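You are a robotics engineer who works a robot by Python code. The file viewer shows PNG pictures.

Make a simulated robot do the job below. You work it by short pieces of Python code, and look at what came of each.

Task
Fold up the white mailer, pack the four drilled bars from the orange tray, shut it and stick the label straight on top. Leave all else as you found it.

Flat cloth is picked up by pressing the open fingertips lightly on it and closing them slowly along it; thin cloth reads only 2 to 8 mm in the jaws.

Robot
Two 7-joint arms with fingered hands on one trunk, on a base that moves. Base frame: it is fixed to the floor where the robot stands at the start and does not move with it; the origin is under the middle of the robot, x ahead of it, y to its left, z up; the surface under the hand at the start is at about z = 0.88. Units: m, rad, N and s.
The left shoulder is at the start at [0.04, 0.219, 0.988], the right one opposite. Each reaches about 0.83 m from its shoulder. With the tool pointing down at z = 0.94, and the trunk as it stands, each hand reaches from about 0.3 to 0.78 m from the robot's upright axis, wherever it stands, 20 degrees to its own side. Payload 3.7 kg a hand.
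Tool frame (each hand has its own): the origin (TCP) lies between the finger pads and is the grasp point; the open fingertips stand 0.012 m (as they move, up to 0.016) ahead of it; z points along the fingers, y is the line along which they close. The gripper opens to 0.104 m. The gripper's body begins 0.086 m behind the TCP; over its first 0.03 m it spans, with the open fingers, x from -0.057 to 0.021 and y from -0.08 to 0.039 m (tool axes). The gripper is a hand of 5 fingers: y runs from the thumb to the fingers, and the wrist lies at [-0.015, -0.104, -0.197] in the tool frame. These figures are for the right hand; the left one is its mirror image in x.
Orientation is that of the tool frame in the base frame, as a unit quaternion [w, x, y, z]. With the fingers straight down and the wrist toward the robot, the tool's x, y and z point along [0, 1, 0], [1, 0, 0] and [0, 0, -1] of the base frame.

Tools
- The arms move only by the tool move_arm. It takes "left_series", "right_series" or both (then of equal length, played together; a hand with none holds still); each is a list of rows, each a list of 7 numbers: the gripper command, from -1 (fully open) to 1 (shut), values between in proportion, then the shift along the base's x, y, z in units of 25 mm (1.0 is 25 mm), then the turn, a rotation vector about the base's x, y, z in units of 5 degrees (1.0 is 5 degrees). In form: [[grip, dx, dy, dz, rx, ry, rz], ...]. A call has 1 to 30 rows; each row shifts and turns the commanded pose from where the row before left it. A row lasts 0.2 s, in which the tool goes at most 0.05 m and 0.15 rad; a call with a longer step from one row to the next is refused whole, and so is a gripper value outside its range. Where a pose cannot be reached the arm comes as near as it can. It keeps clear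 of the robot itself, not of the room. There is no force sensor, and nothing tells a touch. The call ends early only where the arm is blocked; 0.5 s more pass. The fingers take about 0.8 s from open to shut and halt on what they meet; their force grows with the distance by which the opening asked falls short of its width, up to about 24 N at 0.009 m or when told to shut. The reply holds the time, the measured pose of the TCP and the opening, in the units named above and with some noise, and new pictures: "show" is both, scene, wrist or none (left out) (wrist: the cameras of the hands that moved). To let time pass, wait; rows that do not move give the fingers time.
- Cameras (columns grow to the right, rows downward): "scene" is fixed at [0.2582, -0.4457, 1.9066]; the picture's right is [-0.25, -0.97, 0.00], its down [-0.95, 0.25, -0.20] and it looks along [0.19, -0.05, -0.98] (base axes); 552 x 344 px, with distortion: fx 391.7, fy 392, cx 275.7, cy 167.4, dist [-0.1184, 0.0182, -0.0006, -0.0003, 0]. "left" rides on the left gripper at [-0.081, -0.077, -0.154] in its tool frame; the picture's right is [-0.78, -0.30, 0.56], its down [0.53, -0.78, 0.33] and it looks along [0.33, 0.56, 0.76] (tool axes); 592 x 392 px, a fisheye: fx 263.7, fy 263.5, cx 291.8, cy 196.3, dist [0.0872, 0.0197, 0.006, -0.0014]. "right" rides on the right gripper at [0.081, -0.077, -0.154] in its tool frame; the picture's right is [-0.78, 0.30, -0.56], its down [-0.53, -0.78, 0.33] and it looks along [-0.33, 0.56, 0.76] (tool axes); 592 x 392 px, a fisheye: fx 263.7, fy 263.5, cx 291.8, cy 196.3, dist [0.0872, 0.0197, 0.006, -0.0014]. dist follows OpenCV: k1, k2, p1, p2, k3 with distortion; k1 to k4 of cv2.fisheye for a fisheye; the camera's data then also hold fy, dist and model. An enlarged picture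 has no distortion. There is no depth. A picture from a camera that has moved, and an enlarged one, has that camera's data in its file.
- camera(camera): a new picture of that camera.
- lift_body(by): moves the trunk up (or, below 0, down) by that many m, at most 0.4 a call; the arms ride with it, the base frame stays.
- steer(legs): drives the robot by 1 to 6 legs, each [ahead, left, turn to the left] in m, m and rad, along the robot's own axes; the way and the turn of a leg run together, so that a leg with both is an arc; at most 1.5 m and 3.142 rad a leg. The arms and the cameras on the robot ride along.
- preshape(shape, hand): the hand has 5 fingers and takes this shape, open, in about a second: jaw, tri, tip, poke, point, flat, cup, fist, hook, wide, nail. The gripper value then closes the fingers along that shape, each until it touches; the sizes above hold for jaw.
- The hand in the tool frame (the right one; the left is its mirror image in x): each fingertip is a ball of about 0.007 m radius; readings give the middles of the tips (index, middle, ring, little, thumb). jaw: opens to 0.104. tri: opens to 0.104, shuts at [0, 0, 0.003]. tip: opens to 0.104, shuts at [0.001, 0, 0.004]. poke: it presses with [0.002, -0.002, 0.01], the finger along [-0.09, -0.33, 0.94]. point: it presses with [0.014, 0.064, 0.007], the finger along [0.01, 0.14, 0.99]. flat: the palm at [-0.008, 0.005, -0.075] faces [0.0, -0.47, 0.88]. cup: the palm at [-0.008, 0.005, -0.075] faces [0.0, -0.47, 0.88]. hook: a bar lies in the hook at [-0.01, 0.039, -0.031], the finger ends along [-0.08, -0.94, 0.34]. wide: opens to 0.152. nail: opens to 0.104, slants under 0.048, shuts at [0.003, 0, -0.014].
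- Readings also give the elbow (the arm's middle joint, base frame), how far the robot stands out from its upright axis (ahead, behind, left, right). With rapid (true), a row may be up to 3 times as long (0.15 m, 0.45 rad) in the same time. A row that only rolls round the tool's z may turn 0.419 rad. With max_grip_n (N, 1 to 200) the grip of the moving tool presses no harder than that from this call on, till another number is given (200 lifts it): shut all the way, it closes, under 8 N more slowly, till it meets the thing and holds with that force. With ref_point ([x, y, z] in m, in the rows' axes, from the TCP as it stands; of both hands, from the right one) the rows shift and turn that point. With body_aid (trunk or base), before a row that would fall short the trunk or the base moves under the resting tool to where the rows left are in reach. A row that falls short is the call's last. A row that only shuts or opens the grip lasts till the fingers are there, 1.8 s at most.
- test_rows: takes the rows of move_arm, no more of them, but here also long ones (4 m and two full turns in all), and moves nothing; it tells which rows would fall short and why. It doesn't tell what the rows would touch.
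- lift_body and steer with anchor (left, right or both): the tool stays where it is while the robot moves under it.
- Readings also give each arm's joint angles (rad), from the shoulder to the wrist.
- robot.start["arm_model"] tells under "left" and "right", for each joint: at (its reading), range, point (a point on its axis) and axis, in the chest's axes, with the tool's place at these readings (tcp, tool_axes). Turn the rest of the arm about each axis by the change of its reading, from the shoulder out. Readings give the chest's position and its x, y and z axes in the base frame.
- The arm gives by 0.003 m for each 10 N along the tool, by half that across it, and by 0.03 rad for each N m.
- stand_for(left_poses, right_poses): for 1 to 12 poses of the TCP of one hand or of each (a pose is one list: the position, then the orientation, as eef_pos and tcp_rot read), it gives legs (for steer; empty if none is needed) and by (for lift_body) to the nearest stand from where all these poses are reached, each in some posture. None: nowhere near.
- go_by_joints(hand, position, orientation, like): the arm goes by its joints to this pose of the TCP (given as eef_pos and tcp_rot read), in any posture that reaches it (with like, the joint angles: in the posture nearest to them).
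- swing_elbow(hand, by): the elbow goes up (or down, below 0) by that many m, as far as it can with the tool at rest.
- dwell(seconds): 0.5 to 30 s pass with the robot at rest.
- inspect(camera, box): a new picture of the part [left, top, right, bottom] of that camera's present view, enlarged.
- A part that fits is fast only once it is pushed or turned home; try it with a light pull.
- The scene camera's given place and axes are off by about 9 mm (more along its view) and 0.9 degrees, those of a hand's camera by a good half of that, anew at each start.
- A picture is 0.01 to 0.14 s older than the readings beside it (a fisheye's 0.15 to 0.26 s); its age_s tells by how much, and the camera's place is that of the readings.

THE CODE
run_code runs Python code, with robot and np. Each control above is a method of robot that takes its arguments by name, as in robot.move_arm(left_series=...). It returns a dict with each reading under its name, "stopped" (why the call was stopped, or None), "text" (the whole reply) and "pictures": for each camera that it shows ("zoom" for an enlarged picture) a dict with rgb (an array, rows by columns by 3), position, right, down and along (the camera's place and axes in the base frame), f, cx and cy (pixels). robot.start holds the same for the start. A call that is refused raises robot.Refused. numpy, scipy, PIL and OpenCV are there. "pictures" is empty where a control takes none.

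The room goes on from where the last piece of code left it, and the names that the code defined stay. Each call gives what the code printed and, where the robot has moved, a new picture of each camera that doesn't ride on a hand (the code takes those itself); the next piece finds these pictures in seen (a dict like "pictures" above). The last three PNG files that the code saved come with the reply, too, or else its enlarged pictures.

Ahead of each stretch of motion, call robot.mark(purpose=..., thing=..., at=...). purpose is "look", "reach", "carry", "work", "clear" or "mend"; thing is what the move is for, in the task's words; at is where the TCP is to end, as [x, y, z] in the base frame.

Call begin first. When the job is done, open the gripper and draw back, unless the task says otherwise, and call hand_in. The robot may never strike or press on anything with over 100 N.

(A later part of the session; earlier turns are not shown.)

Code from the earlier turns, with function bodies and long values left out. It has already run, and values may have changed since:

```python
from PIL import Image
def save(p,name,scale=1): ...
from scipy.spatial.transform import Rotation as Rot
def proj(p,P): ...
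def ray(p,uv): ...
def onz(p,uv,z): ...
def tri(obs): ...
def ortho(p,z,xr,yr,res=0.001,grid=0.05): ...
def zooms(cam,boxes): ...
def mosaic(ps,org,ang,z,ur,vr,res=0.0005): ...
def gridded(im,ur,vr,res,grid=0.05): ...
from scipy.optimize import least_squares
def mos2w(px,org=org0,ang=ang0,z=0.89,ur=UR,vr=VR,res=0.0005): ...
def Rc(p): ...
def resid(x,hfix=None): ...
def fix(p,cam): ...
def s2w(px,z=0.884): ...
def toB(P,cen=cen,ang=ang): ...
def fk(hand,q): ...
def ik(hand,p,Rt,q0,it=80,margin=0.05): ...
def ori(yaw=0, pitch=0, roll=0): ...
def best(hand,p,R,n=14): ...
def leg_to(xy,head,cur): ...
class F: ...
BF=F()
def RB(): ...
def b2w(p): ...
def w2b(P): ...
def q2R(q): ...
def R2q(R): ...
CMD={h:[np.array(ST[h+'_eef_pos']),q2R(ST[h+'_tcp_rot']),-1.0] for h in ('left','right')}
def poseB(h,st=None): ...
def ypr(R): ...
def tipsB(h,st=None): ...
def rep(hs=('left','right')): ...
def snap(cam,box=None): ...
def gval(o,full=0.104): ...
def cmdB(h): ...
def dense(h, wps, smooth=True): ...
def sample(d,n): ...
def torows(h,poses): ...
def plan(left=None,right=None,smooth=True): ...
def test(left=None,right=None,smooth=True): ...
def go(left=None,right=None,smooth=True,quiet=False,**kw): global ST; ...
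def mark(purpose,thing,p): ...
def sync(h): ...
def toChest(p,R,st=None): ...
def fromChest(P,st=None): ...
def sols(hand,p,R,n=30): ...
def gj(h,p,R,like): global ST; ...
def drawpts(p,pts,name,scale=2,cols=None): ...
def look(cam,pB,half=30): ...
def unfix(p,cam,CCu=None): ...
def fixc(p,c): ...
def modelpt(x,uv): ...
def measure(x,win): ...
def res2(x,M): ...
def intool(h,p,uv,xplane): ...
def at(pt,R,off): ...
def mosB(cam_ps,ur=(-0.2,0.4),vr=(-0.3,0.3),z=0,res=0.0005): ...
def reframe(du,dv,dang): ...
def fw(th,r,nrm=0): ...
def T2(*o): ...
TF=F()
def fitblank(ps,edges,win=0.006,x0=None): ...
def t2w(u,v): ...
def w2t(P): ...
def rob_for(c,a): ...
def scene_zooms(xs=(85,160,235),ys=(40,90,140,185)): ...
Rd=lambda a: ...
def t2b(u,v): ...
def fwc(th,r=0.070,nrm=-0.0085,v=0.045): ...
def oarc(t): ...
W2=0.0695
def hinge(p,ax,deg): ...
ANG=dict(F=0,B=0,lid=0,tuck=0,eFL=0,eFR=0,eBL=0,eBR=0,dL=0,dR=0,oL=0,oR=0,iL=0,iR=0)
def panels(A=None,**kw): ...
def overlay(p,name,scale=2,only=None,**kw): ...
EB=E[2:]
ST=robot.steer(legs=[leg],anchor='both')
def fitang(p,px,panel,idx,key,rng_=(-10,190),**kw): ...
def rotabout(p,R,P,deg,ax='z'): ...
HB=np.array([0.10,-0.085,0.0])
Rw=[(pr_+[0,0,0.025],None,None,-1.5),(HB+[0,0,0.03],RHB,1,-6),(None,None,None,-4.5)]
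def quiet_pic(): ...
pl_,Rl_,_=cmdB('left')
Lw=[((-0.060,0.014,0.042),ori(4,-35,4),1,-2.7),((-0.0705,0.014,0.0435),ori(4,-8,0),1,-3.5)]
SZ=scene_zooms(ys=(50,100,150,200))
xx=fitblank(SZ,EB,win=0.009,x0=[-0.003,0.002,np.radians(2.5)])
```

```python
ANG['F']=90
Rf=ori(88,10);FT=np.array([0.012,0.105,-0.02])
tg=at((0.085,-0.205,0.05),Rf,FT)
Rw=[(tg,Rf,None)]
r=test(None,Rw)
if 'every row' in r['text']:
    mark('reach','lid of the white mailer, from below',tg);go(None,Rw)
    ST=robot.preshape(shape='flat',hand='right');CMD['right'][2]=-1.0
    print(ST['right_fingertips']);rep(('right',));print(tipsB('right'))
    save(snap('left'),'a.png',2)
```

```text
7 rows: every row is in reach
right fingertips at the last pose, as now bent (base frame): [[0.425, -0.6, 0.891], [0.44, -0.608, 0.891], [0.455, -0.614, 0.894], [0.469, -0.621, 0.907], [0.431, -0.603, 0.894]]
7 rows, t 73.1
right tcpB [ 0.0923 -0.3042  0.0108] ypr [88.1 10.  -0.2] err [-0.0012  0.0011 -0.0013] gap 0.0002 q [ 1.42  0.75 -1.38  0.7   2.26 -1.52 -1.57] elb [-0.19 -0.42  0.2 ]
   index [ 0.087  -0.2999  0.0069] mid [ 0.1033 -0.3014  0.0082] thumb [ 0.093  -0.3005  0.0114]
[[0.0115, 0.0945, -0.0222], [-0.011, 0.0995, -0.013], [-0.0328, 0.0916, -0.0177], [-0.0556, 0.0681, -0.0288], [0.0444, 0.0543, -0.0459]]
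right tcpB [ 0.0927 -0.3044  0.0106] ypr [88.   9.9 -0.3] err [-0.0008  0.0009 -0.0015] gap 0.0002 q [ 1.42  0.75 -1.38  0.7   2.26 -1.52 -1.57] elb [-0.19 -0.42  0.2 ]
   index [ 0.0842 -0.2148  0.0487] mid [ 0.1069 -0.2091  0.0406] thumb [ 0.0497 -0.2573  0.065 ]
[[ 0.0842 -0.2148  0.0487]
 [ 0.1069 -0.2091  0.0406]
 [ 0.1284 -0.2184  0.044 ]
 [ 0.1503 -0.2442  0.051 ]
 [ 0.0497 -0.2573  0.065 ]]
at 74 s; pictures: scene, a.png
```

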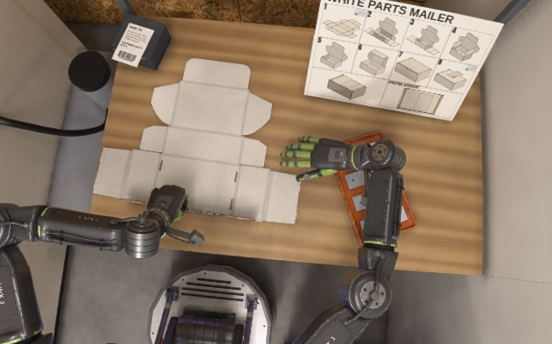

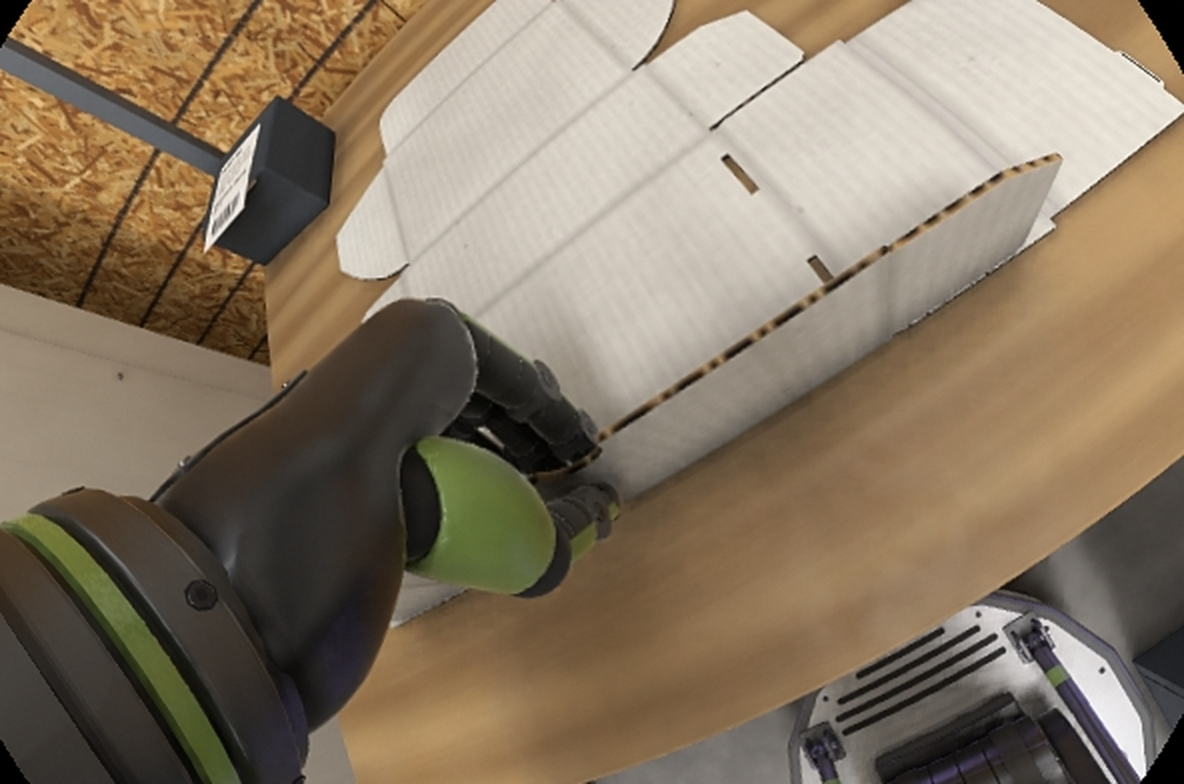

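```python
pl_,Rl_,_=cmdB('left');PIN=(pl_.copy(),Rl_.copy())
def ramp(uf,h,phi):
    p,R=rotabout(PIN[0],PIN[1],(-W2,0,0),phi,'y');return p+[uf+W2,0,h],R
FTH=np.array([0.0444,0.0543,-0.0459]);Rf=ori(82,22)
Lw=[(*ramp(-0.08,0.012,2),1,-1),(*ramp(-0.10,0.06,10),1,-2),(*ramp(-0.12,0.15,25),1,-3.5)]
pr_,Rr_,_=cmdB('right')
Rw=[(pr_+[0.008,-0.005,0.005],None,None,-2),(at((0.045,-0.25,0.05),Rf,FTH),Rf,None,-2.5),(at((0.03,-0.245,0.028),Rf,FTH),Rf,None,-2)]
r=test(Lw,Rw)
if 'every row' in r['text']:
    mark('carry','white mailer, lifted by its front wall',Lw[-1][0]);go(Lw,Rw);print(tipsB('right'))
    save(snap('right'),'a.png',2);save(snap('left'),'b.png',2)
```

```text
7 rows: every row is in reach
left fingertips at the last pose, as now bent (base frame): [[0.376, -0.242, 1.065], [0.383, -0.228, 1.065], [0.39, -0.213, 1.066], [0.402, -0.201, 1.078], [0.369, -0.236, 1.074]]
right fingertips at the last pose, as now bent (base frame): [[0.446, -0.503, 0.903], [0.47, -0.508, 0.896], [0.484, -0.527, 0.898], [0.49, -0.562, 0.899], [0.394, -0.526, 0.91]]
7 rows, t 76.1
left tcpB [-0.1051  0.0154  0.1913] ypr [  0.7 -32.9   0.1] err [-0.0003  0.0009  0.0004] gap 0.0071 q [ 1.94  0.3  -1.44  1.56  1.86 -1.79  1.26] elb [-0.19  0.3   0.34]
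   index [-0.0991  0.0093  0.183 ] mid [-0.0981  0.0269  0.1842] thumb [-0.1084  0.0133  0.1933]
right tcpB [ 0.0699 -0.2829 -0.0352] ypr [82.  22.2 -0.1] err [ 0.0006  0.0011 -0.0003] gap 0.0002 q [ 1.2   0.9  -1.28  0.94  2.43 -1.31 -1.58] elb [-0.23 -0.46  0.16]
   index [ 0.0693 -0.2012  0.0233] mid [ 0.0935 -0.1948  0.0228] thumb [ 0.0341 -0.2424  0.029 ]
[[ 0.0693 -0.2012  0.0233]
 [ 0.0935 -0.1948  0.0228]
 [ 0.1137 -0.2069  0.0228]
 [ 0.1319 -0.2362  0.0272]
 [ 0.0341 -0.2424  0.029 ]]
at 76 s; pictures: scene, a.png, b.png
```

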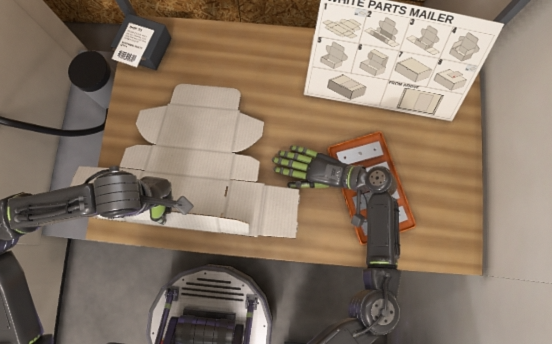

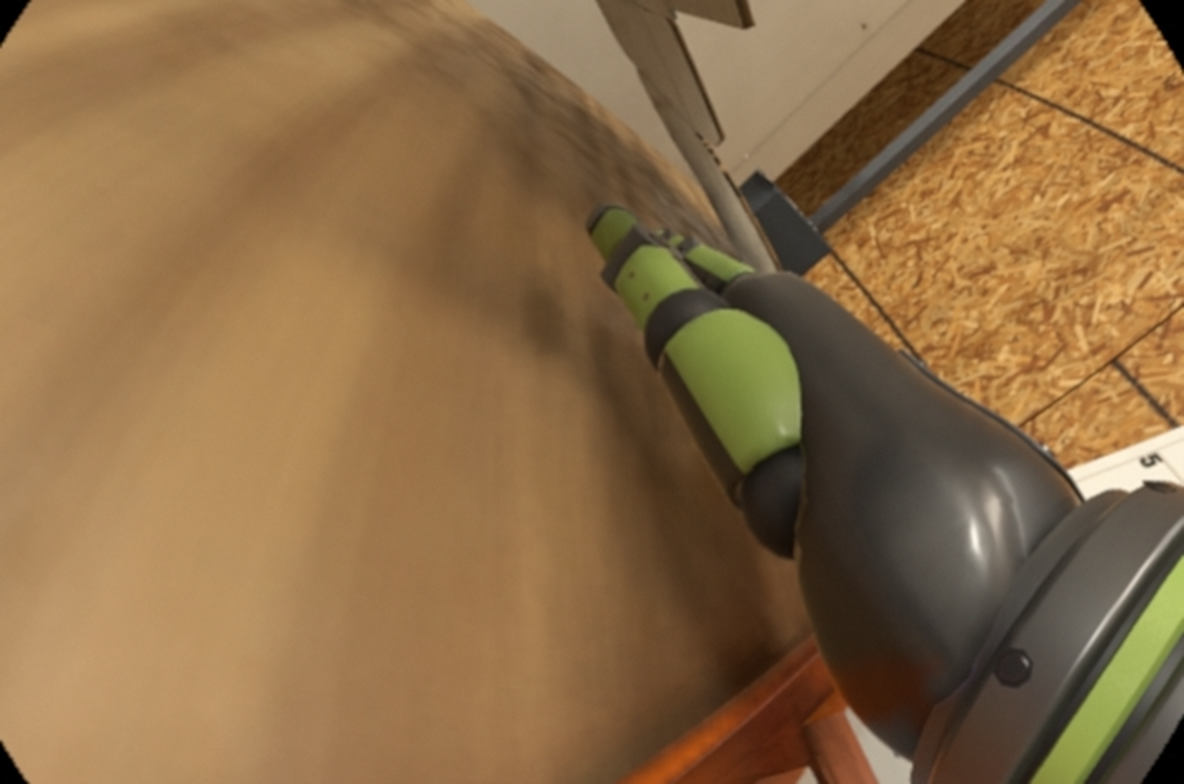

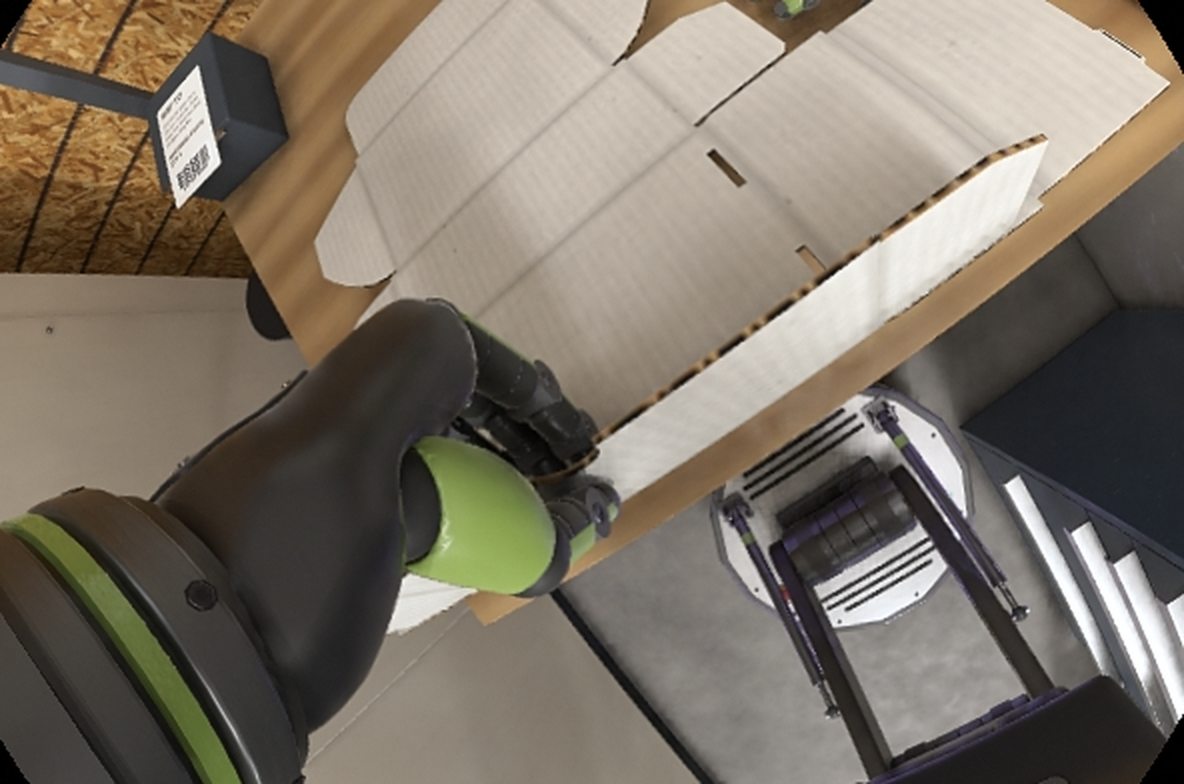

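```python
_pan=panels;GT=[np.eye(4)]
def panels(A=None,**kw):
    return {k:v@GT[0][:3,:3].T+GT[0][:3,3] for k,v in _pan(A,**kw).items()}
def setramp(uf,h,phi,roll=0,yaw=0,dv=0):
    T=hinge((-W2,0,0),(0,0,1),yaw)@hinge((-W2,0,0),(0,1,0),phi)@hinge((-W2,0,0),(1,0,0),roll);T[:3,3]+=[uf+W2,dv,h];GT[0]=T
Lp=snap('left');Sz=snap('scene',[100,70,320,250]);Rp=snap('right')
def fitmodel(obsl,x0,setter):
    def rs(x):
        kw=setter(x);P=panels(**kw);return np.concatenate([(proj(p,b2w(P[n][i]))[0]-np.array(px))*w for p,px,n,i,w in obsl])
    s=least_squares(rs,x0,x_scale=np.maximum(np.abs(x0),0.01)*0+1,diff_step=None);setter(s.x);return s
h2=lambda x,y:((x+.5)/2-.5,(y+.5)/2-.5)
ob=[(Lp,h2(822,31),'oR',2,1),(Lp,h2(1169,84),'iR',1,1),(Lp,h2(1041,206),'oR',1,1),(Lp,h2(728,3),'eBR',3,1),(Lp,h2(784,45),'eBR',2,1),(Lp,h2(314,243),'dL',7,1),(Lp,h2(321,274),'dL',6,1),(Lp,h2(356,155),'lid',2,1),(Lp,h2(1046,138),'eFR',3,1)]
def st(x):
    setramp(x[0]/100,x[1]/100,x[2],x[3],x[4],x[5]/100);return dict(B=x[6],lid=x[7],F=x[8])
s=fitmodel(ob,np.array([-12,15,24,0,0,0,3,3,90.]),st);print(s.x,s.fun.round(1));kw=st(s.x)
P=panels(**kw);print(P['eBR'],P['dR'],P['oR'],P['tuck'][4])
overlay(Sz,'a.png',**kw);overlay(Rp,'b.png',**kw)
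```

```text
[-11.682   15.2189  24.6536   0.1252   2.4843   0.1338   2.5029   4.0499  86.5259] [-0.8 -0.3  0.   0.5  0.3 -0.2 -1.  -0.   1.1  0.4 -0.4 -2.2  1.   0.4 -0.4  1.6  0.1 -0.1]
[[ 0.0157 -0.0985  0.0932]
 [ 0.0183 -0.159   0.0931]
 [ 0.0221 -0.1625  0.0916]
 [ 0.0726 -0.1603  0.0711]
 [ 0.0836 -0.1351  0.0662]
 [ 0.0847 -0.0955  0.0652]] [[ 0.0885 -0.0873  0.0636]
 [ 0.0909 -0.0988  0.063 ]
 [ 0.0967 -0.1105  0.0613]
 [ 0.1048 -0.1222  0.0588]
 [ 0.1157 -0.1337  0.0553]
 [ 0.1295 -0.1441  0.0509]
 [ 0.1451 -0.1545  0.0459]
 [ 0.1869 -0.1527  0.0323]
 [ 0.2077 -0.0821  0.0246]] [[-0.1127 -0.1086  0.1522]
 [-0.1094 -0.1865  0.1521]
 [ 0.0179 -0.181   0.0936]
 [ 0.0146 -0.1031  0.0937]] [0.2756 0.0884 0.0004]
at 76 s; pictures: a.png, b.png
```

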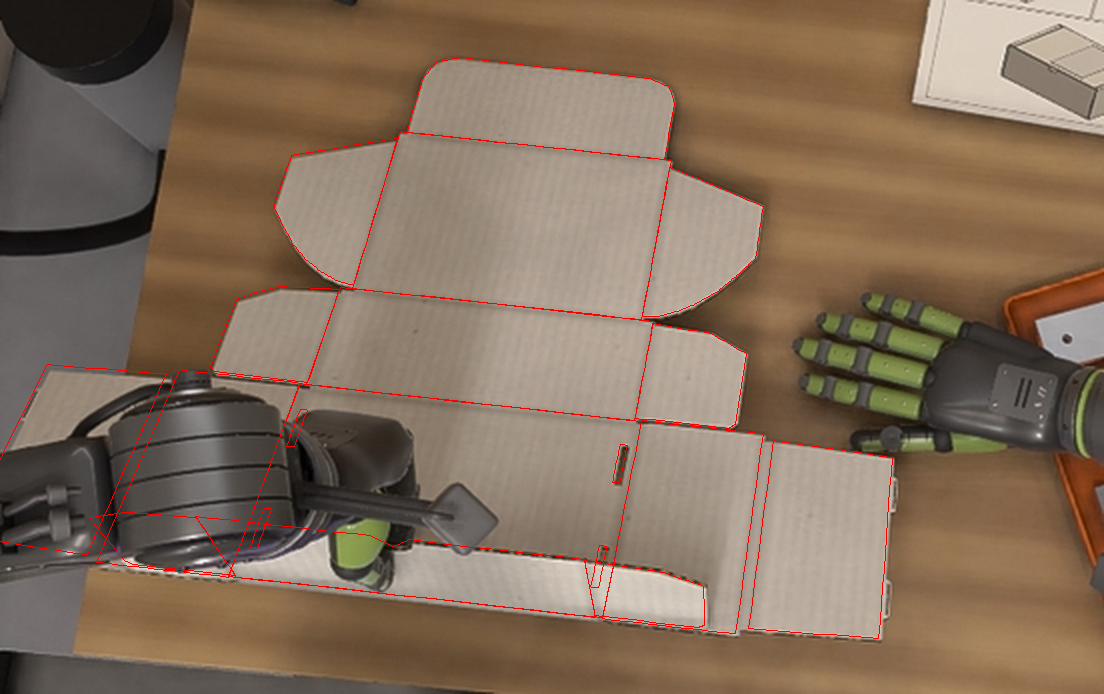

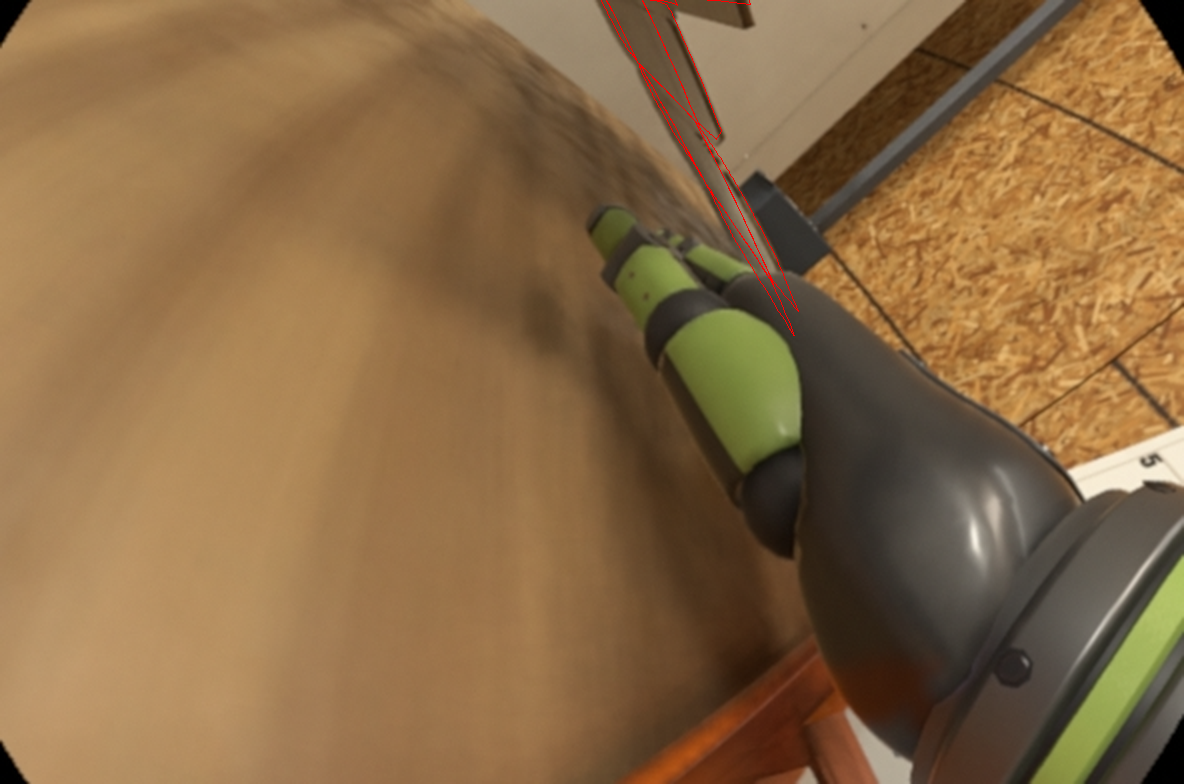

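```python
def thp(p,R): return (at(p,R,FTH),R)
l0=cmdB('left')
Lw=[(l0[0],l0[1],1,-4),(*ramp(-0.128,0.05,20),1,-4),(*ramp(-0.13,0.002,16),1,-2.5),(None,None,1,-3.5)]
Rw=[(*thp((0.055,-0.15,0.028),ori(82,22)),None,-4),(*thp((0.09,-0.148,0.04),ori(76,22)),None,-4),(*thp((0.105,-0.135,0.045),ori(72,22)),None,-2.5),(*thp((0.114,-0.075,0.045),ori(72,22)),None,-3.5)]
r=test(Lw,Rw)
if 'every row' in r['text']:
    mark('reach','lid of the white mailer, from below',Rw[-1][0]);go(Lw,Rw);print(tipsB('right'))
    setramp(-0.13,0,16,0,2.5)
    overlay(snap('right'),'a.png');Lp=snap('left');overlay(Lp,'b.png');Sz=snap('scene',[85,70,320,260]);overlay(Sz,'c.png')
```

```text
14 rows: every row is in reach
left fingertips at the last pose, as now bent (base frame): [[0.361, -0.237, 0.92], [0.369, -0.221, 0.92], [0.375, -0.206, 0.923], [0.385, -0.194, 0.934], [0.353, -0.229, 0.928]]
right fingertips at the last pose, as now bent (base frame): [[0.594, -0.388, 0.922], [0.618, -0.396, 0.922], [0.628, -0.418, 0.921], [0.628, -0.452, 0.926], [0.542, -0.404, 0.929]]
14 rows, t 79.4
left tcpB [-0.1223  0.0146  0.0449] ypr [  0.8 -23.7   0.2] err [-0.0008  0.0001  0.0001] gap 0.0065 q [ 1.75  0.38 -1.63  1.95  1.5  -1.51  1.52] elb [-0.18  0.32  0.28]
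   index [-0.1145  0.009   0.038 ] mid [-0.1172  0.0256  0.0418] thumb [-0.1264  0.0126  0.0459]
right tcpB [ 0.1476 -0.1186 -0.0169] ypr [72.  21.9  0.1] err [0.0016 0.0016 0.001 ] gap 0.0002 q [ 1.3   0.58 -1.35  0.92  2.3  -0.94 -1.24] elb [-0.17 -0.38  0.16]
   index [ 0.1608 -0.0386  0.0415] mid [ 0.1856 -0.0354  0.0406] thumb [ 0.1208 -0.0722  0.0483]
[[ 0.1608 -0.0386  0.0415]
 [ 0.1856 -0.0354  0.0406]
 [ 0.204  -0.0515  0.0422]
 [ 0.2171 -0.0831  0.045 ]
 [ 0.1208 -0.0722  0.0483]]
at 80 s; pictures: scene, a.png, b.png, c.png
```

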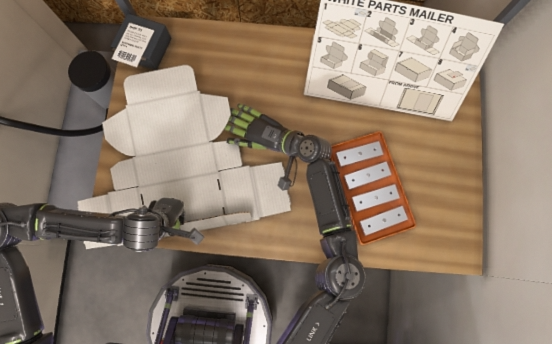

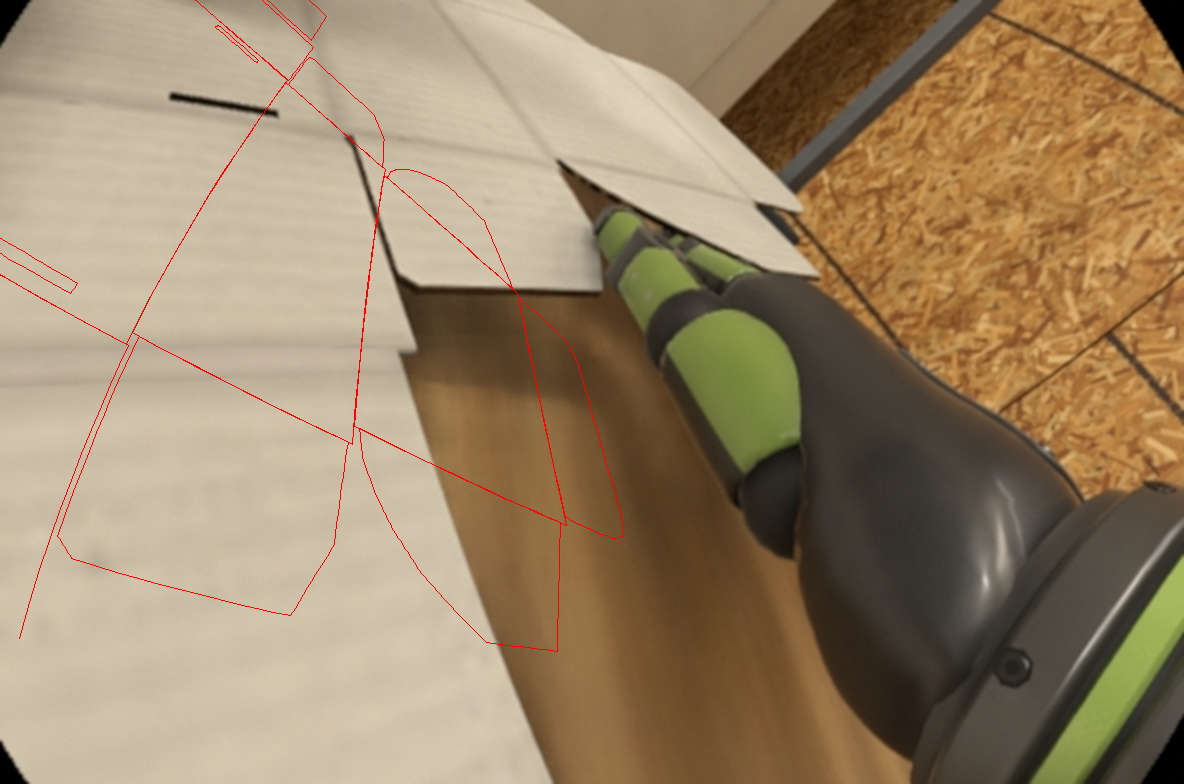

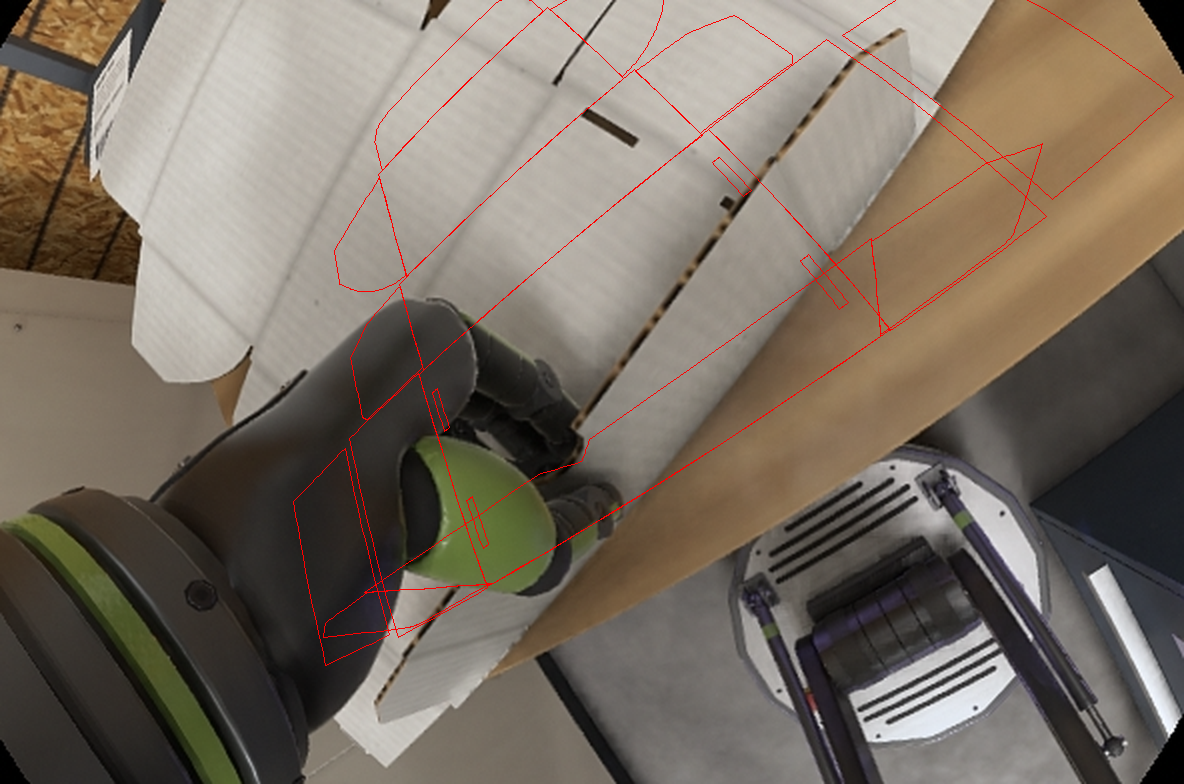

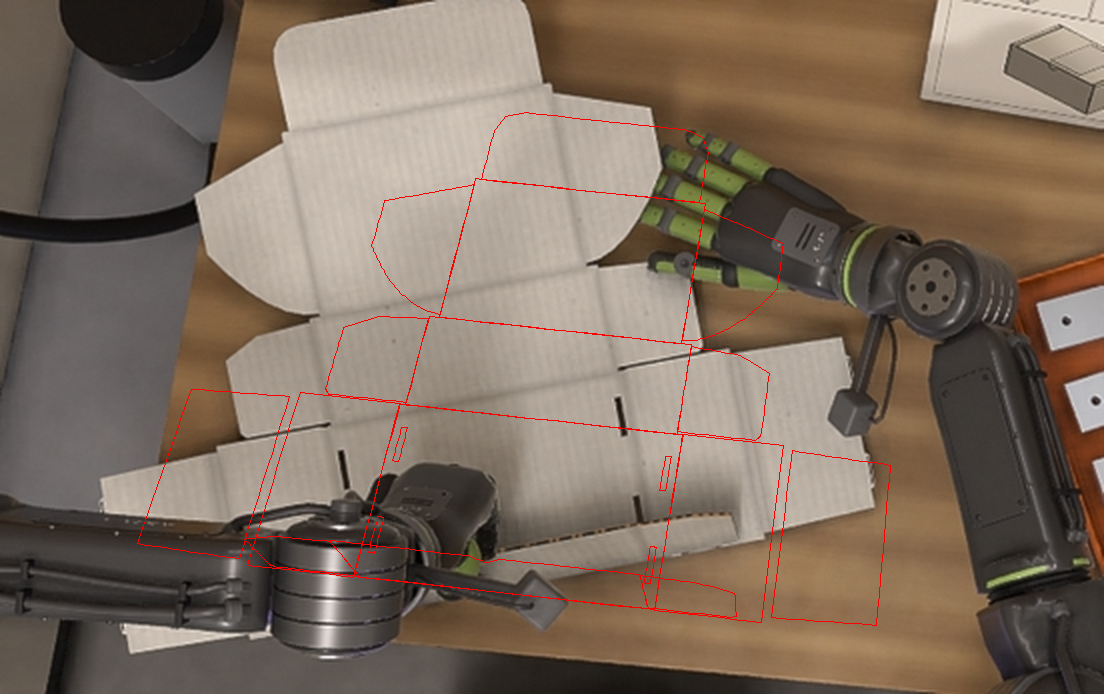

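```python
Rp=snap('right')
ob=[(Lp,h2(939,104),'oR',1,1),(Lp,h2(132,343),'dL',7,1),(Lp,h2(165,381),'dL',6,1),(Lp,h2(139,223),'lid',2,1),(Lp,h2(905,31),'eFR',3,1),(Lp,h2(386,766),'oL',1,1),
(Sz,h2(101,479),'iL',2,.5),(Sz,h2(131,653),'iL',1,.5),(Sz,h2(842,338),'iR',2,.5),(Sz,h2(874,507),'iR',1,.5),(Sz,h2(283,132),'lid',2,.5),(Sz,h2(551,85),'lid',3,.5),(Sz,h2(651,107),'dR',7,.5),(Sz,h2(195,195),'dL',7,.5),
(Rp,h2(416,350),'oR',2,1),(Rp,h2(601,291),'eBR',3,1),(Rp,h2(819,276),'dR',7,1)]
ob=[o for o in ob if not (o[2]=='oL')]
s=fitmodel(ob,np.array([-13,0,12,0,20,0,0,0,90.]),st);print(s.x,s.fun.round(1));kw=st(s.x)
P=panels(**kw);print(P['eBR'],P['dR'][[0,6,7,8]],P['tuck'],P['base'])
overlay(Sz,'a.png',**kw);overlay(snap('scene',[85,5,235,110]),'b.png',**kw)
# label corners
Lz=look('left',t2b(0.33,0.22)+[0,0,0.06],45);save(Lz,'c.png',1.5)
```

```text
[-12.4248   0.2036  -6.0904  -1.5262  19.3729  -0.103    7.9592   4.8327 108.744 ] [ 0.2 -0.4 -0.6  0.2  1.8 -0.2 -3.2  4.5 -0.   0.1  2.1 -1.4  0.7 -1.8 -0.4 -0.1 -0.4  0.  -0.9  0.  -0.8 -0.5  0.2  0.5 -0.4 -0.6 -1.2 -0.5  1.2 -0.3  1.
  4. ]
[[ 0.0427 -0.0541  0.0201]
 [ 0.0626 -0.1112  0.0217]
 [ 0.0674 -0.1134  0.0227]
 [ 0.1173 -0.0957  0.036 ]
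 [ 0.121  -0.0682  0.0385]
 [ 0.1108 -0.0299  0.0381]] [[ 0.1122 -0.0208  0.0392]
 [ 0.1854 -0.0684  0.0593]
 [ 0.2246 -0.0544  0.0736]
 [ 0.2239  0.0193  0.0798]] [[0.2277 0.0258 0.0816]
 [0.1668 0.2005 0.0767]
 [0.2122 0.2168 0.0932]
 [0.2286 0.2157 0.0986]
 [0.2392 0.2026 0.101 ]
 [0.2853 0.0704 0.1047]
 [0.2852 0.0534 0.1031]
 [0.2731 0.0421 0.0981]] [[-0.0881 -0.1049  0.0049]
 [-0.1604  0.1028 -0.0009]
 [-0.03    0.1487  0.0139]
 [ 0.0423 -0.059   0.0197]]
at 80 s; pictures: a.png, b.png, c.png
```

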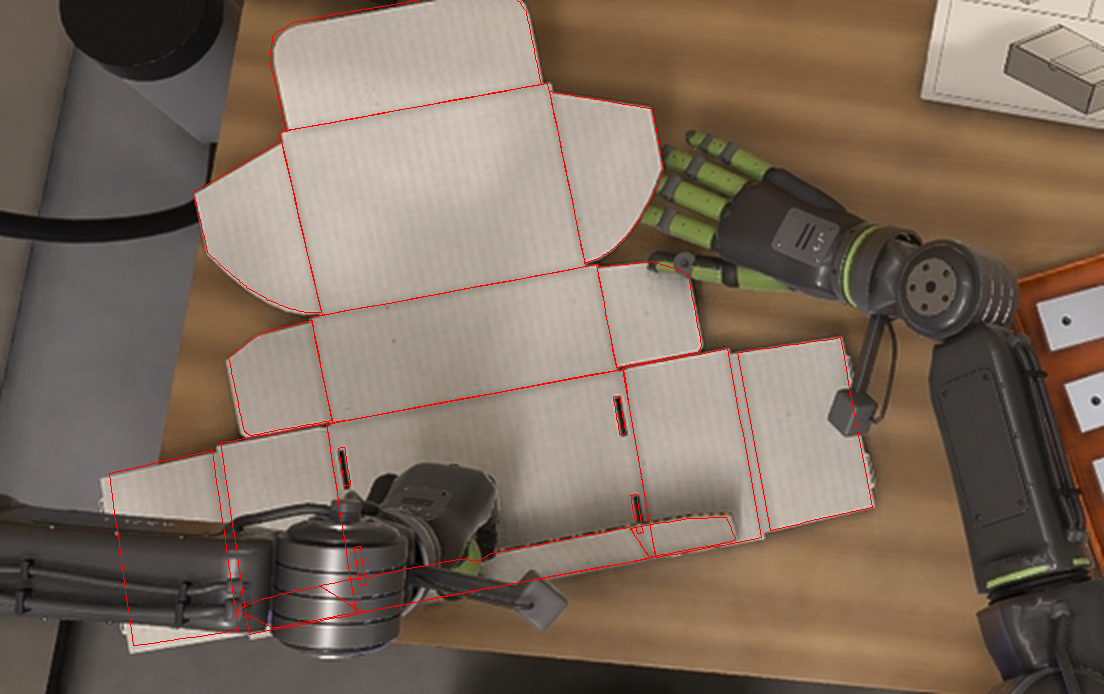

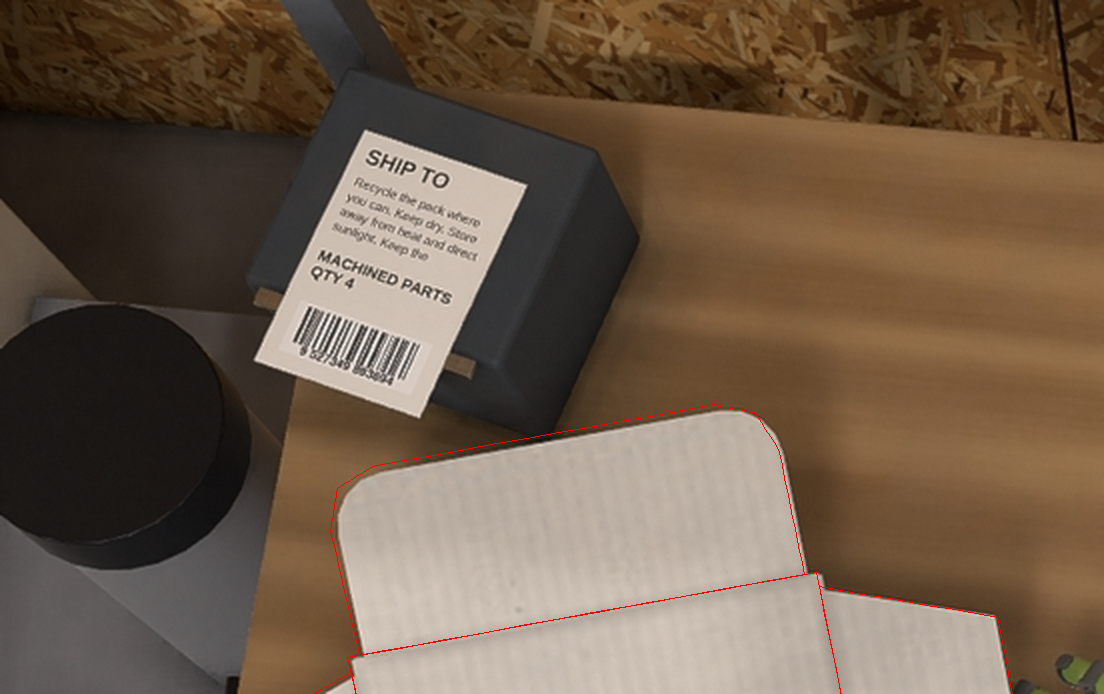

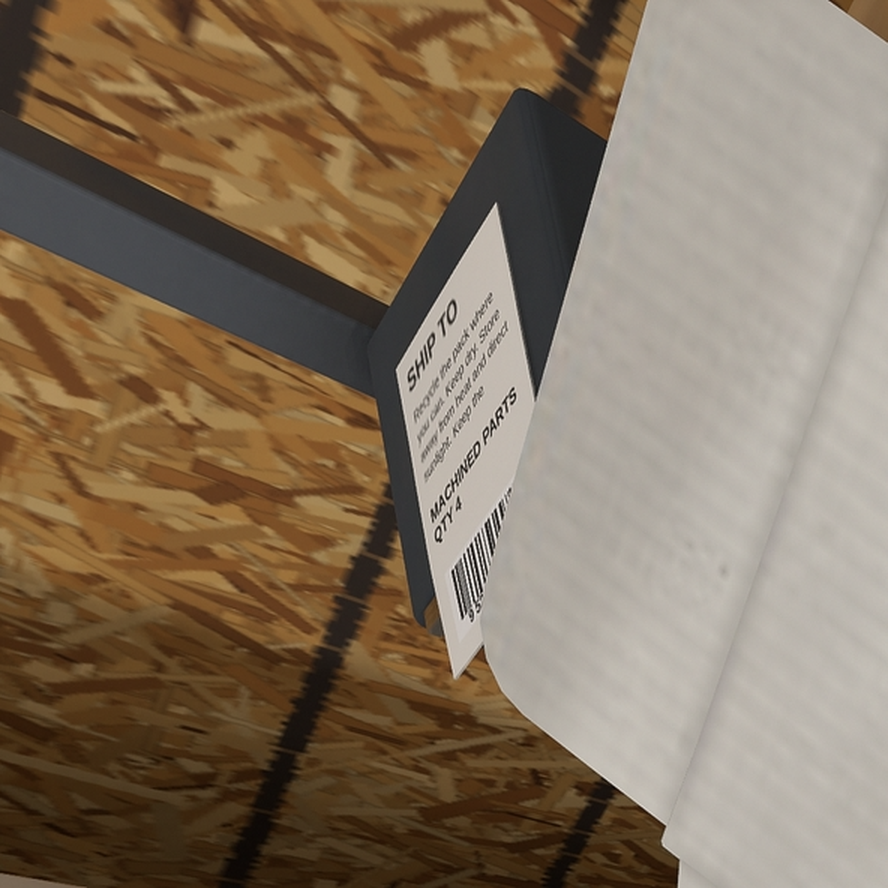

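```python
pl_,Rl_,_=cmdB('left');pr_,Rr_,_=cmdB('right');mid=tipsB('right')[1]
Lw=[];Rw=[]
for f in np.linspace(0,1,11)[1:]:
    a=-31*f;m2,_=rotabout(mid,np.eye(3),pl_,a)
    Rw.append((pr_+(m2-mid)+[0,0,0.008*f],Rr_,None,-1))
    Lw.append((pl_+[-0.006*f,0,0.001*min(1,3*f)],ori(0.8-12.8*f,-23.7+25*min(1,1.6*f)),1,-1))
r=test(Lw,Rw)
if 'every row' in r['text']:
    mark('mend','white mailer, swung back square',Rw[-1][0]);go(Lw,Rw);print(tipsB('right'))
    setramp(-0.125,0,-10,0,-12,0)
    Rp=snap('right');overlay(Rp,'a.png');Lp=snap('left');overlay(Lp,'b.png');Sz=snap('scene',[85,70,320,260]);overlay(Sz,'c.png')
```

```text
10 rows: every row is in reach
left fingertips at the last pose, as now bent (base frame): [[0.356, -0.236, 0.924], [0.363, -0.222, 0.926], [0.37, -0.207, 0.928], [0.383, -0.197, 0.939], [0.346, -0.226, 0.926]]
right fingertips at the last pose, as now bent (base frame): [[0.47, -0.5, 0.93], [0.494, -0.506, 0.929], [0.505, -0.529, 0.931], [0.505, -0.563, 0.934], [0.418, -0.516, 0.936]]
10 rows, t 82.0
left tcpB [-0.1289  0.0139  0.0437] ypr [-12.    1.5  -0. ] err [-0.0014 -0.0005 -0.0021] gap 0.0065 q [ 1.79  0.45 -1.72  2.31  1.   -1.43  1.68] elb [-0.19  0.34  0.29]
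   index [-0.1201  0.0056  0.0403] mid [-0.1185  0.023   0.0426] thumb [-0.1321  0.0133  0.0434]
right tcpB [ 0.0776 -0.2713 -0.0084] ypr [72.  22.1 -0.1] err [ 0.0011 -0.      0.0015] gap 0.0002 q [ 1.2   0.99 -1.26  1.16  2.39 -1.08 -1.36] elb [-0.25 -0.48  0.16]
   index [ 0.0904 -0.1914  0.0503] mid [ 0.1153 -0.1886  0.0496] thumb [ 0.0505 -0.225   0.0567]
[[ 0.0904 -0.1914  0.0503]
 [ 0.1153 -0.1886  0.0496]
 [ 0.1337 -0.2042  0.0511]
 [ 0.1468 -0.2358  0.0538]
 [ 0.0505 -0.225   0.0567]]
at 82 s; pictures: scene, a.png, b.png, c.png
```

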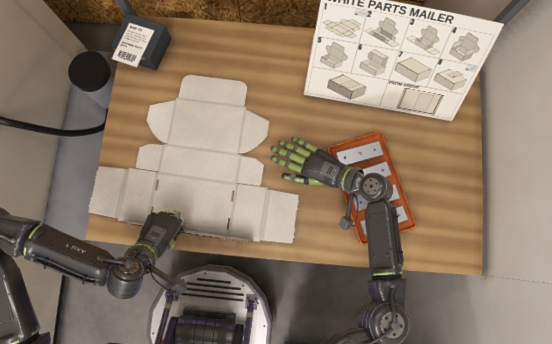

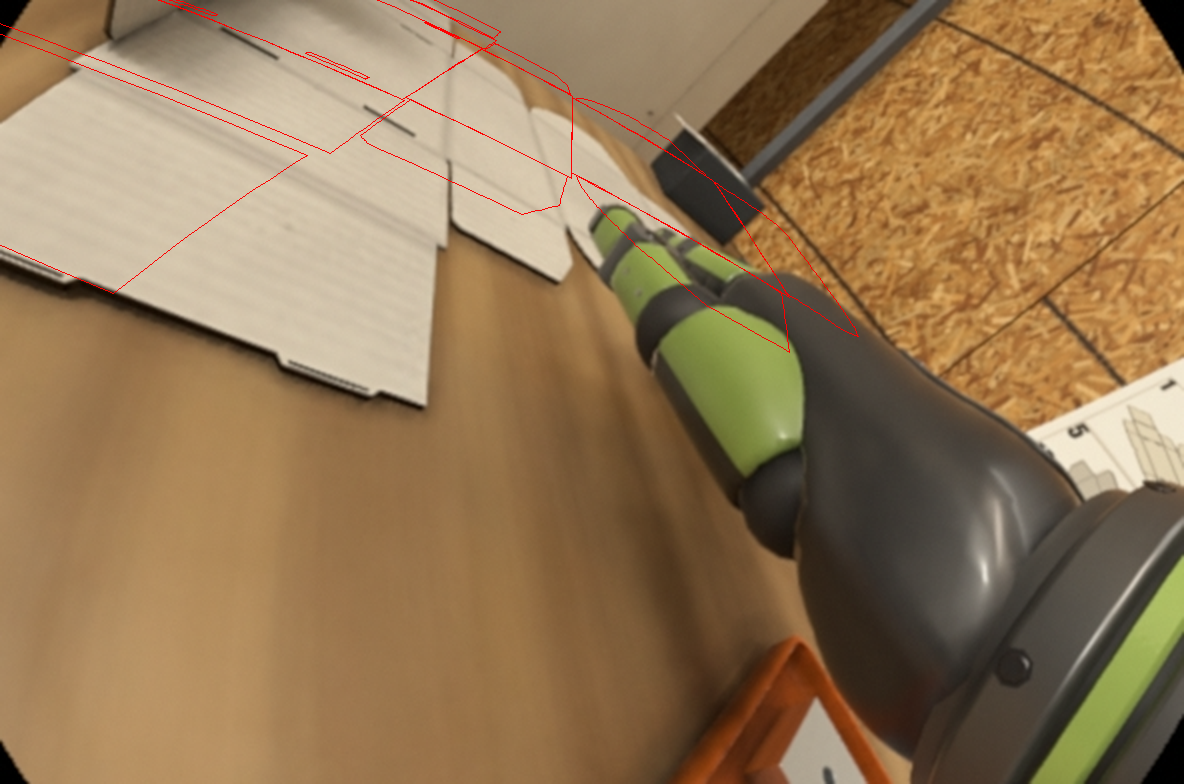

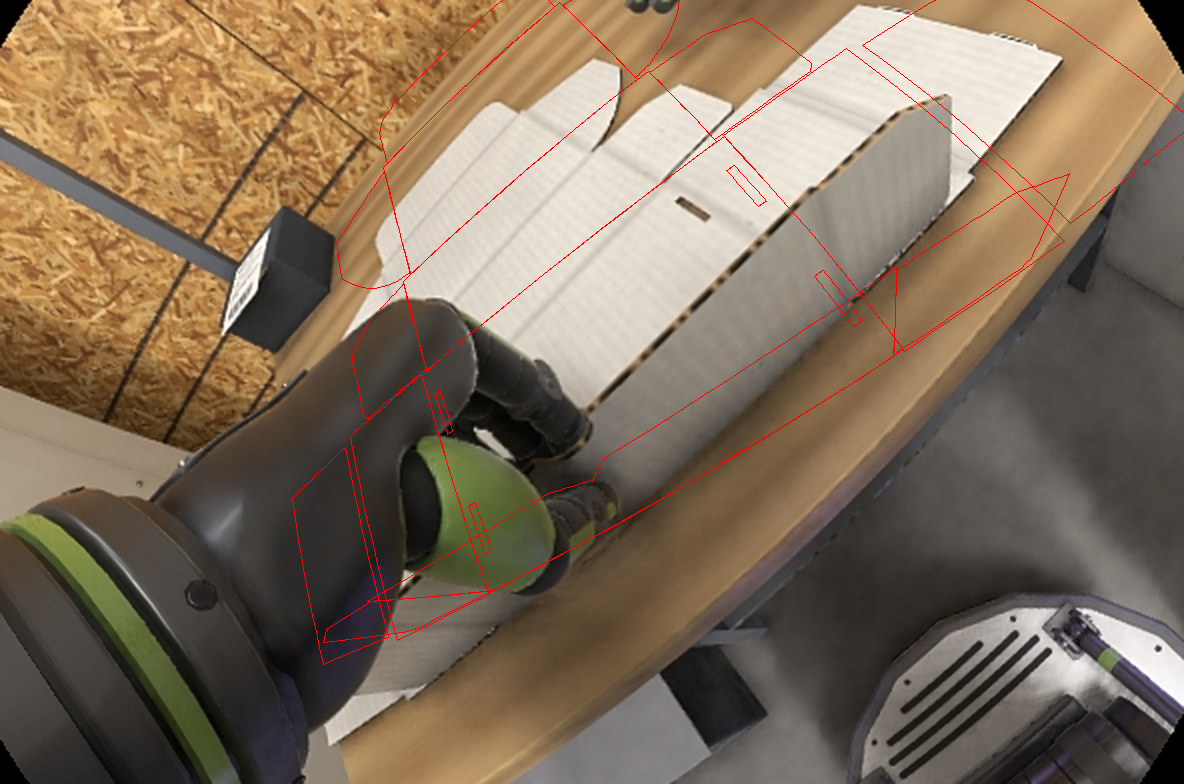

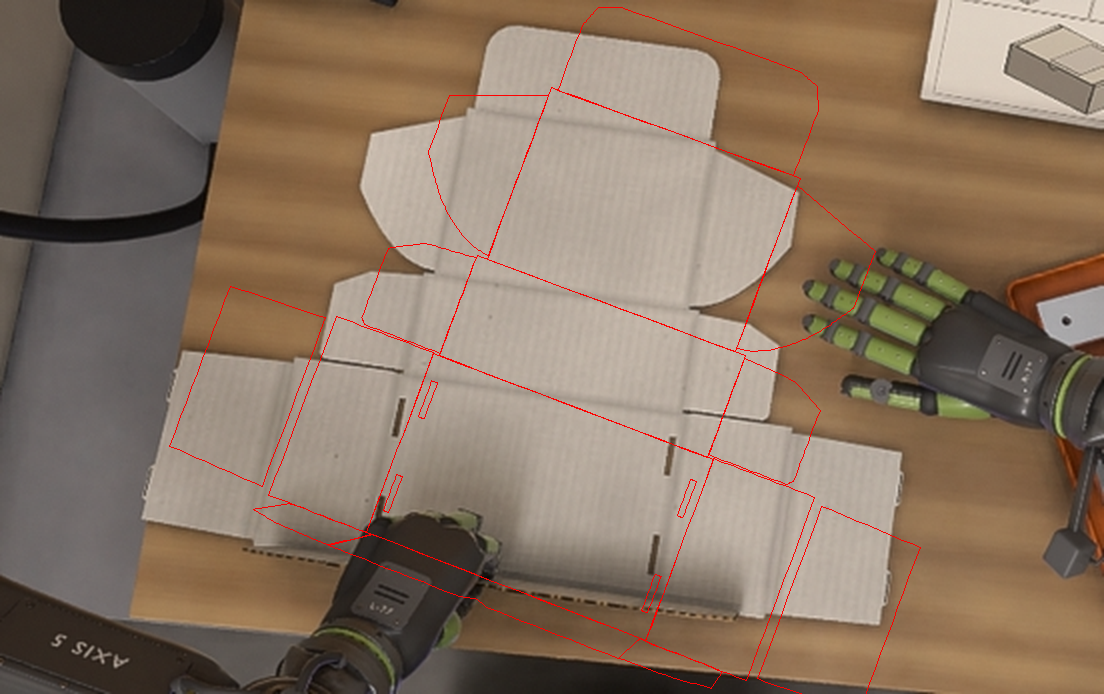

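```python
GT[0]=np.eye(4)
SZ=scene_zooms(ys=(50,100,150,200))
xx=fitblank(SZ,EB,win=0.009,x0=[-0.05,0.0,np.radians(2)]);reframe(xx[0],xx[1],np.degrees(xx[2]));print(w2t(BF.c),np.degrees(BF.a-TF.a));rep()
Lp=snap('left');print(fitang(Lp,h2(949,95),'eFR',3,'F'))
overlay(Lp,'a.png',F=82)
def lidori(al,tau,sig):
    a=np.radians(al);R=np.array([[np.cos(a),0,np.sin(a)],[np.sin(a),0,-np.cos(a)],[0,1,0]]).T
    return R@Rot.from_euler('y',-sig,degrees=True).as_matrix()@Rot.from_euler('x',-tau,degrees=True).as_matrix()
print(lidori(0,20,0)[:,2],lidori(0,0,20)[:,2])
def dvec(a): return np.array([np.cos(np.radians(a)),0,np.sin(np.radians(a))])
RP=0.060
def config(uf,h,phi,B,fl):
    fc=np.array([uf,0,h]);bc=fc+0.139*dvec(-phi);lc=bc+0.0785*dvec(B-phi);pp=lc+RP*dvec(B+fl-phi)+[0,-0.12,0]
    return fc,bc,lc,pp,B+fl-phi
for c in ((-0.075,0.2,33,3,4),(-0.075,0,0,21,9),(-0.075,0,0,60,15),(-0.075,0,0,121,15)): print(config(*c))
for nm,(c,o) in dict(start=((-0.075,0.2,33,3,4),(-26,20,0)),mid=((-0.075,0,0,21,9),(30,15,5)),m2=((-0.075,0,0,70,15),(80,8,12)),end=((-0.075,0,0,121,15),(118,0,22))).items():
    pp=config(*c)[3];R=lidori(*o);S_=sols('right',pp,R,16);print(nm,pp,'wrist',pp+R@[-0.015,-0.104,-0.197],'cam',pp+R@[0.081,-0.077,-0.154])
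    for m,q,e in S_[:3]: print('  %.2f'%m,q.round(2),e.round(2))
```

```text
fit n 165 du dv [-0.0506 -0.0002] deg 0.6361753115892895 med 0.24157230053523282
[-0.0649  0.0083  0.    ] -2.8225122913555887
left tcpB [-0.0781  0.015   0.0437] ypr [-12.6   1.5  -0. ] err [-0.0014 -0.0005 -0.0021] gap 0.0065 q [ 1.79  0.45 -1.72  2.31  1.   -1.43  1.68] elb [-0.14  0.34  0.29]
   index [-0.0695  0.0066  0.0403] mid [-0.0677  0.0239  0.0426] thumb [-0.0813  0.0144  0.0434]
right tcpB [ 0.1251 -0.2725 -0.0084] ypr [71.4 22.1 -0.1] err [ 0.0011 -0.      0.0015] gap 0.0002 q [ 1.2   0.99 -1.26  1.16  2.39 -1.08 -1.36] elb [-0.21 -0.48  0.16]
   index [ 0.1389 -0.1927  0.0503] mid [ 0.1638 -0.1902  0.0496] thumb [ 0.0986 -0.2259  0.0567]
(np.float64(86.5), np.float64(2.218106043946529))
[ 0.      0.9397 -0.342 ] [-0.342   0.9397  0.    ]
(array([-0.075,  0.   ,  0.2  ]), array([0.0416, 0.    , 0.1243]), array([0.1096, 0.    , 0.085 ]), array([ 0.1635, -0.12  ,  0.0587]), -26)
(array([-0.075,  0.   ,  0.   ]), array([0.064, 0.   , 0.   ]), array([0.1373, 0.    , 0.0281]), array([ 0.1892, -0.12  ,  0.0581]), 30)
(array([-0.075,  0.   ,  0.   ]), array([0.064, 0.   , 0.   ]), array([0.1033, 0.    , 0.068 ]), array([ 0.1188, -0.12  ,  0.1259]), 75)
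(array([-0.075,  0.   ,  0.   ]), array([0.064, 0.   , 0.   ]), array([0.0236, 0.    , 0.0673]), array([-0.0196, -0.12  ,  0.109 ]), 136)
start [ 0.1635 -0.12    0.0587] wrist [ 0.2224 -0.2695  0.2137] cam [ 0.2911 -0.2384  0.1356]
mid [ 0.1892 -0.12    0.0581] wrist [ 0.1129 -0.2841  0.1889] cam [ 0.2117 -0.2413  0.203 ]
  1.10 [ 1.41  0.76 -1.41  1.27 -1.26  0.91 -1.44] [-0.15 -0.42  0.19]
  0.88 [ 1.15  0.68 -0.95  1.27 -1.56  1.13 -1.39] [-0.15 -0.4   0.13]
  0.86 [ 1.58  0.76 -1.7   1.27 -1.04  0.79 -1.51] [-0.14 -0.42  0.22]
m2 [ 0.0961 -0.12    0.1335] wrist [-0.0284 -0.2998  0.1787] cam [ 0.0188 -0.2418  0.2576]
  0.57 [ 1.72  1.13 -1.91  1.94  0.84 -0.07  2.28] [-0.23 -0.5   0.24]
  0.57 [ 0.63  0.87 -0.47  1.94  1.27 -0.71  1.4 ] [-0.25 -0.46  0.07]
  0.57 [ 0.81  1.02 -0.76  1.94 -1.83  0.52 -1.64] [-0.25 -0.49  0.11]
end [-0.0196 -0.12    0.109 ] wrist [-0.1395 -0.3083  0.113 ] cam [-0.1499 -0.2324  0.1901]
  0.23 [ 1.66  1.35 -2.13  2.28  1.75  0.43  0.51] [-0.3  -0.53  0.22]
  0.23 [ 1.48  1.37 -1.93  2.28  1.75  0.39  0.49] [-0.3  -0.53  0.21]
  0.23 [ 0.11  1.14 -0.36  2.28  1.08 -0.09  0.97] [-0.35 -0.51  0.09]
at 82 s; pictures: a.png
```

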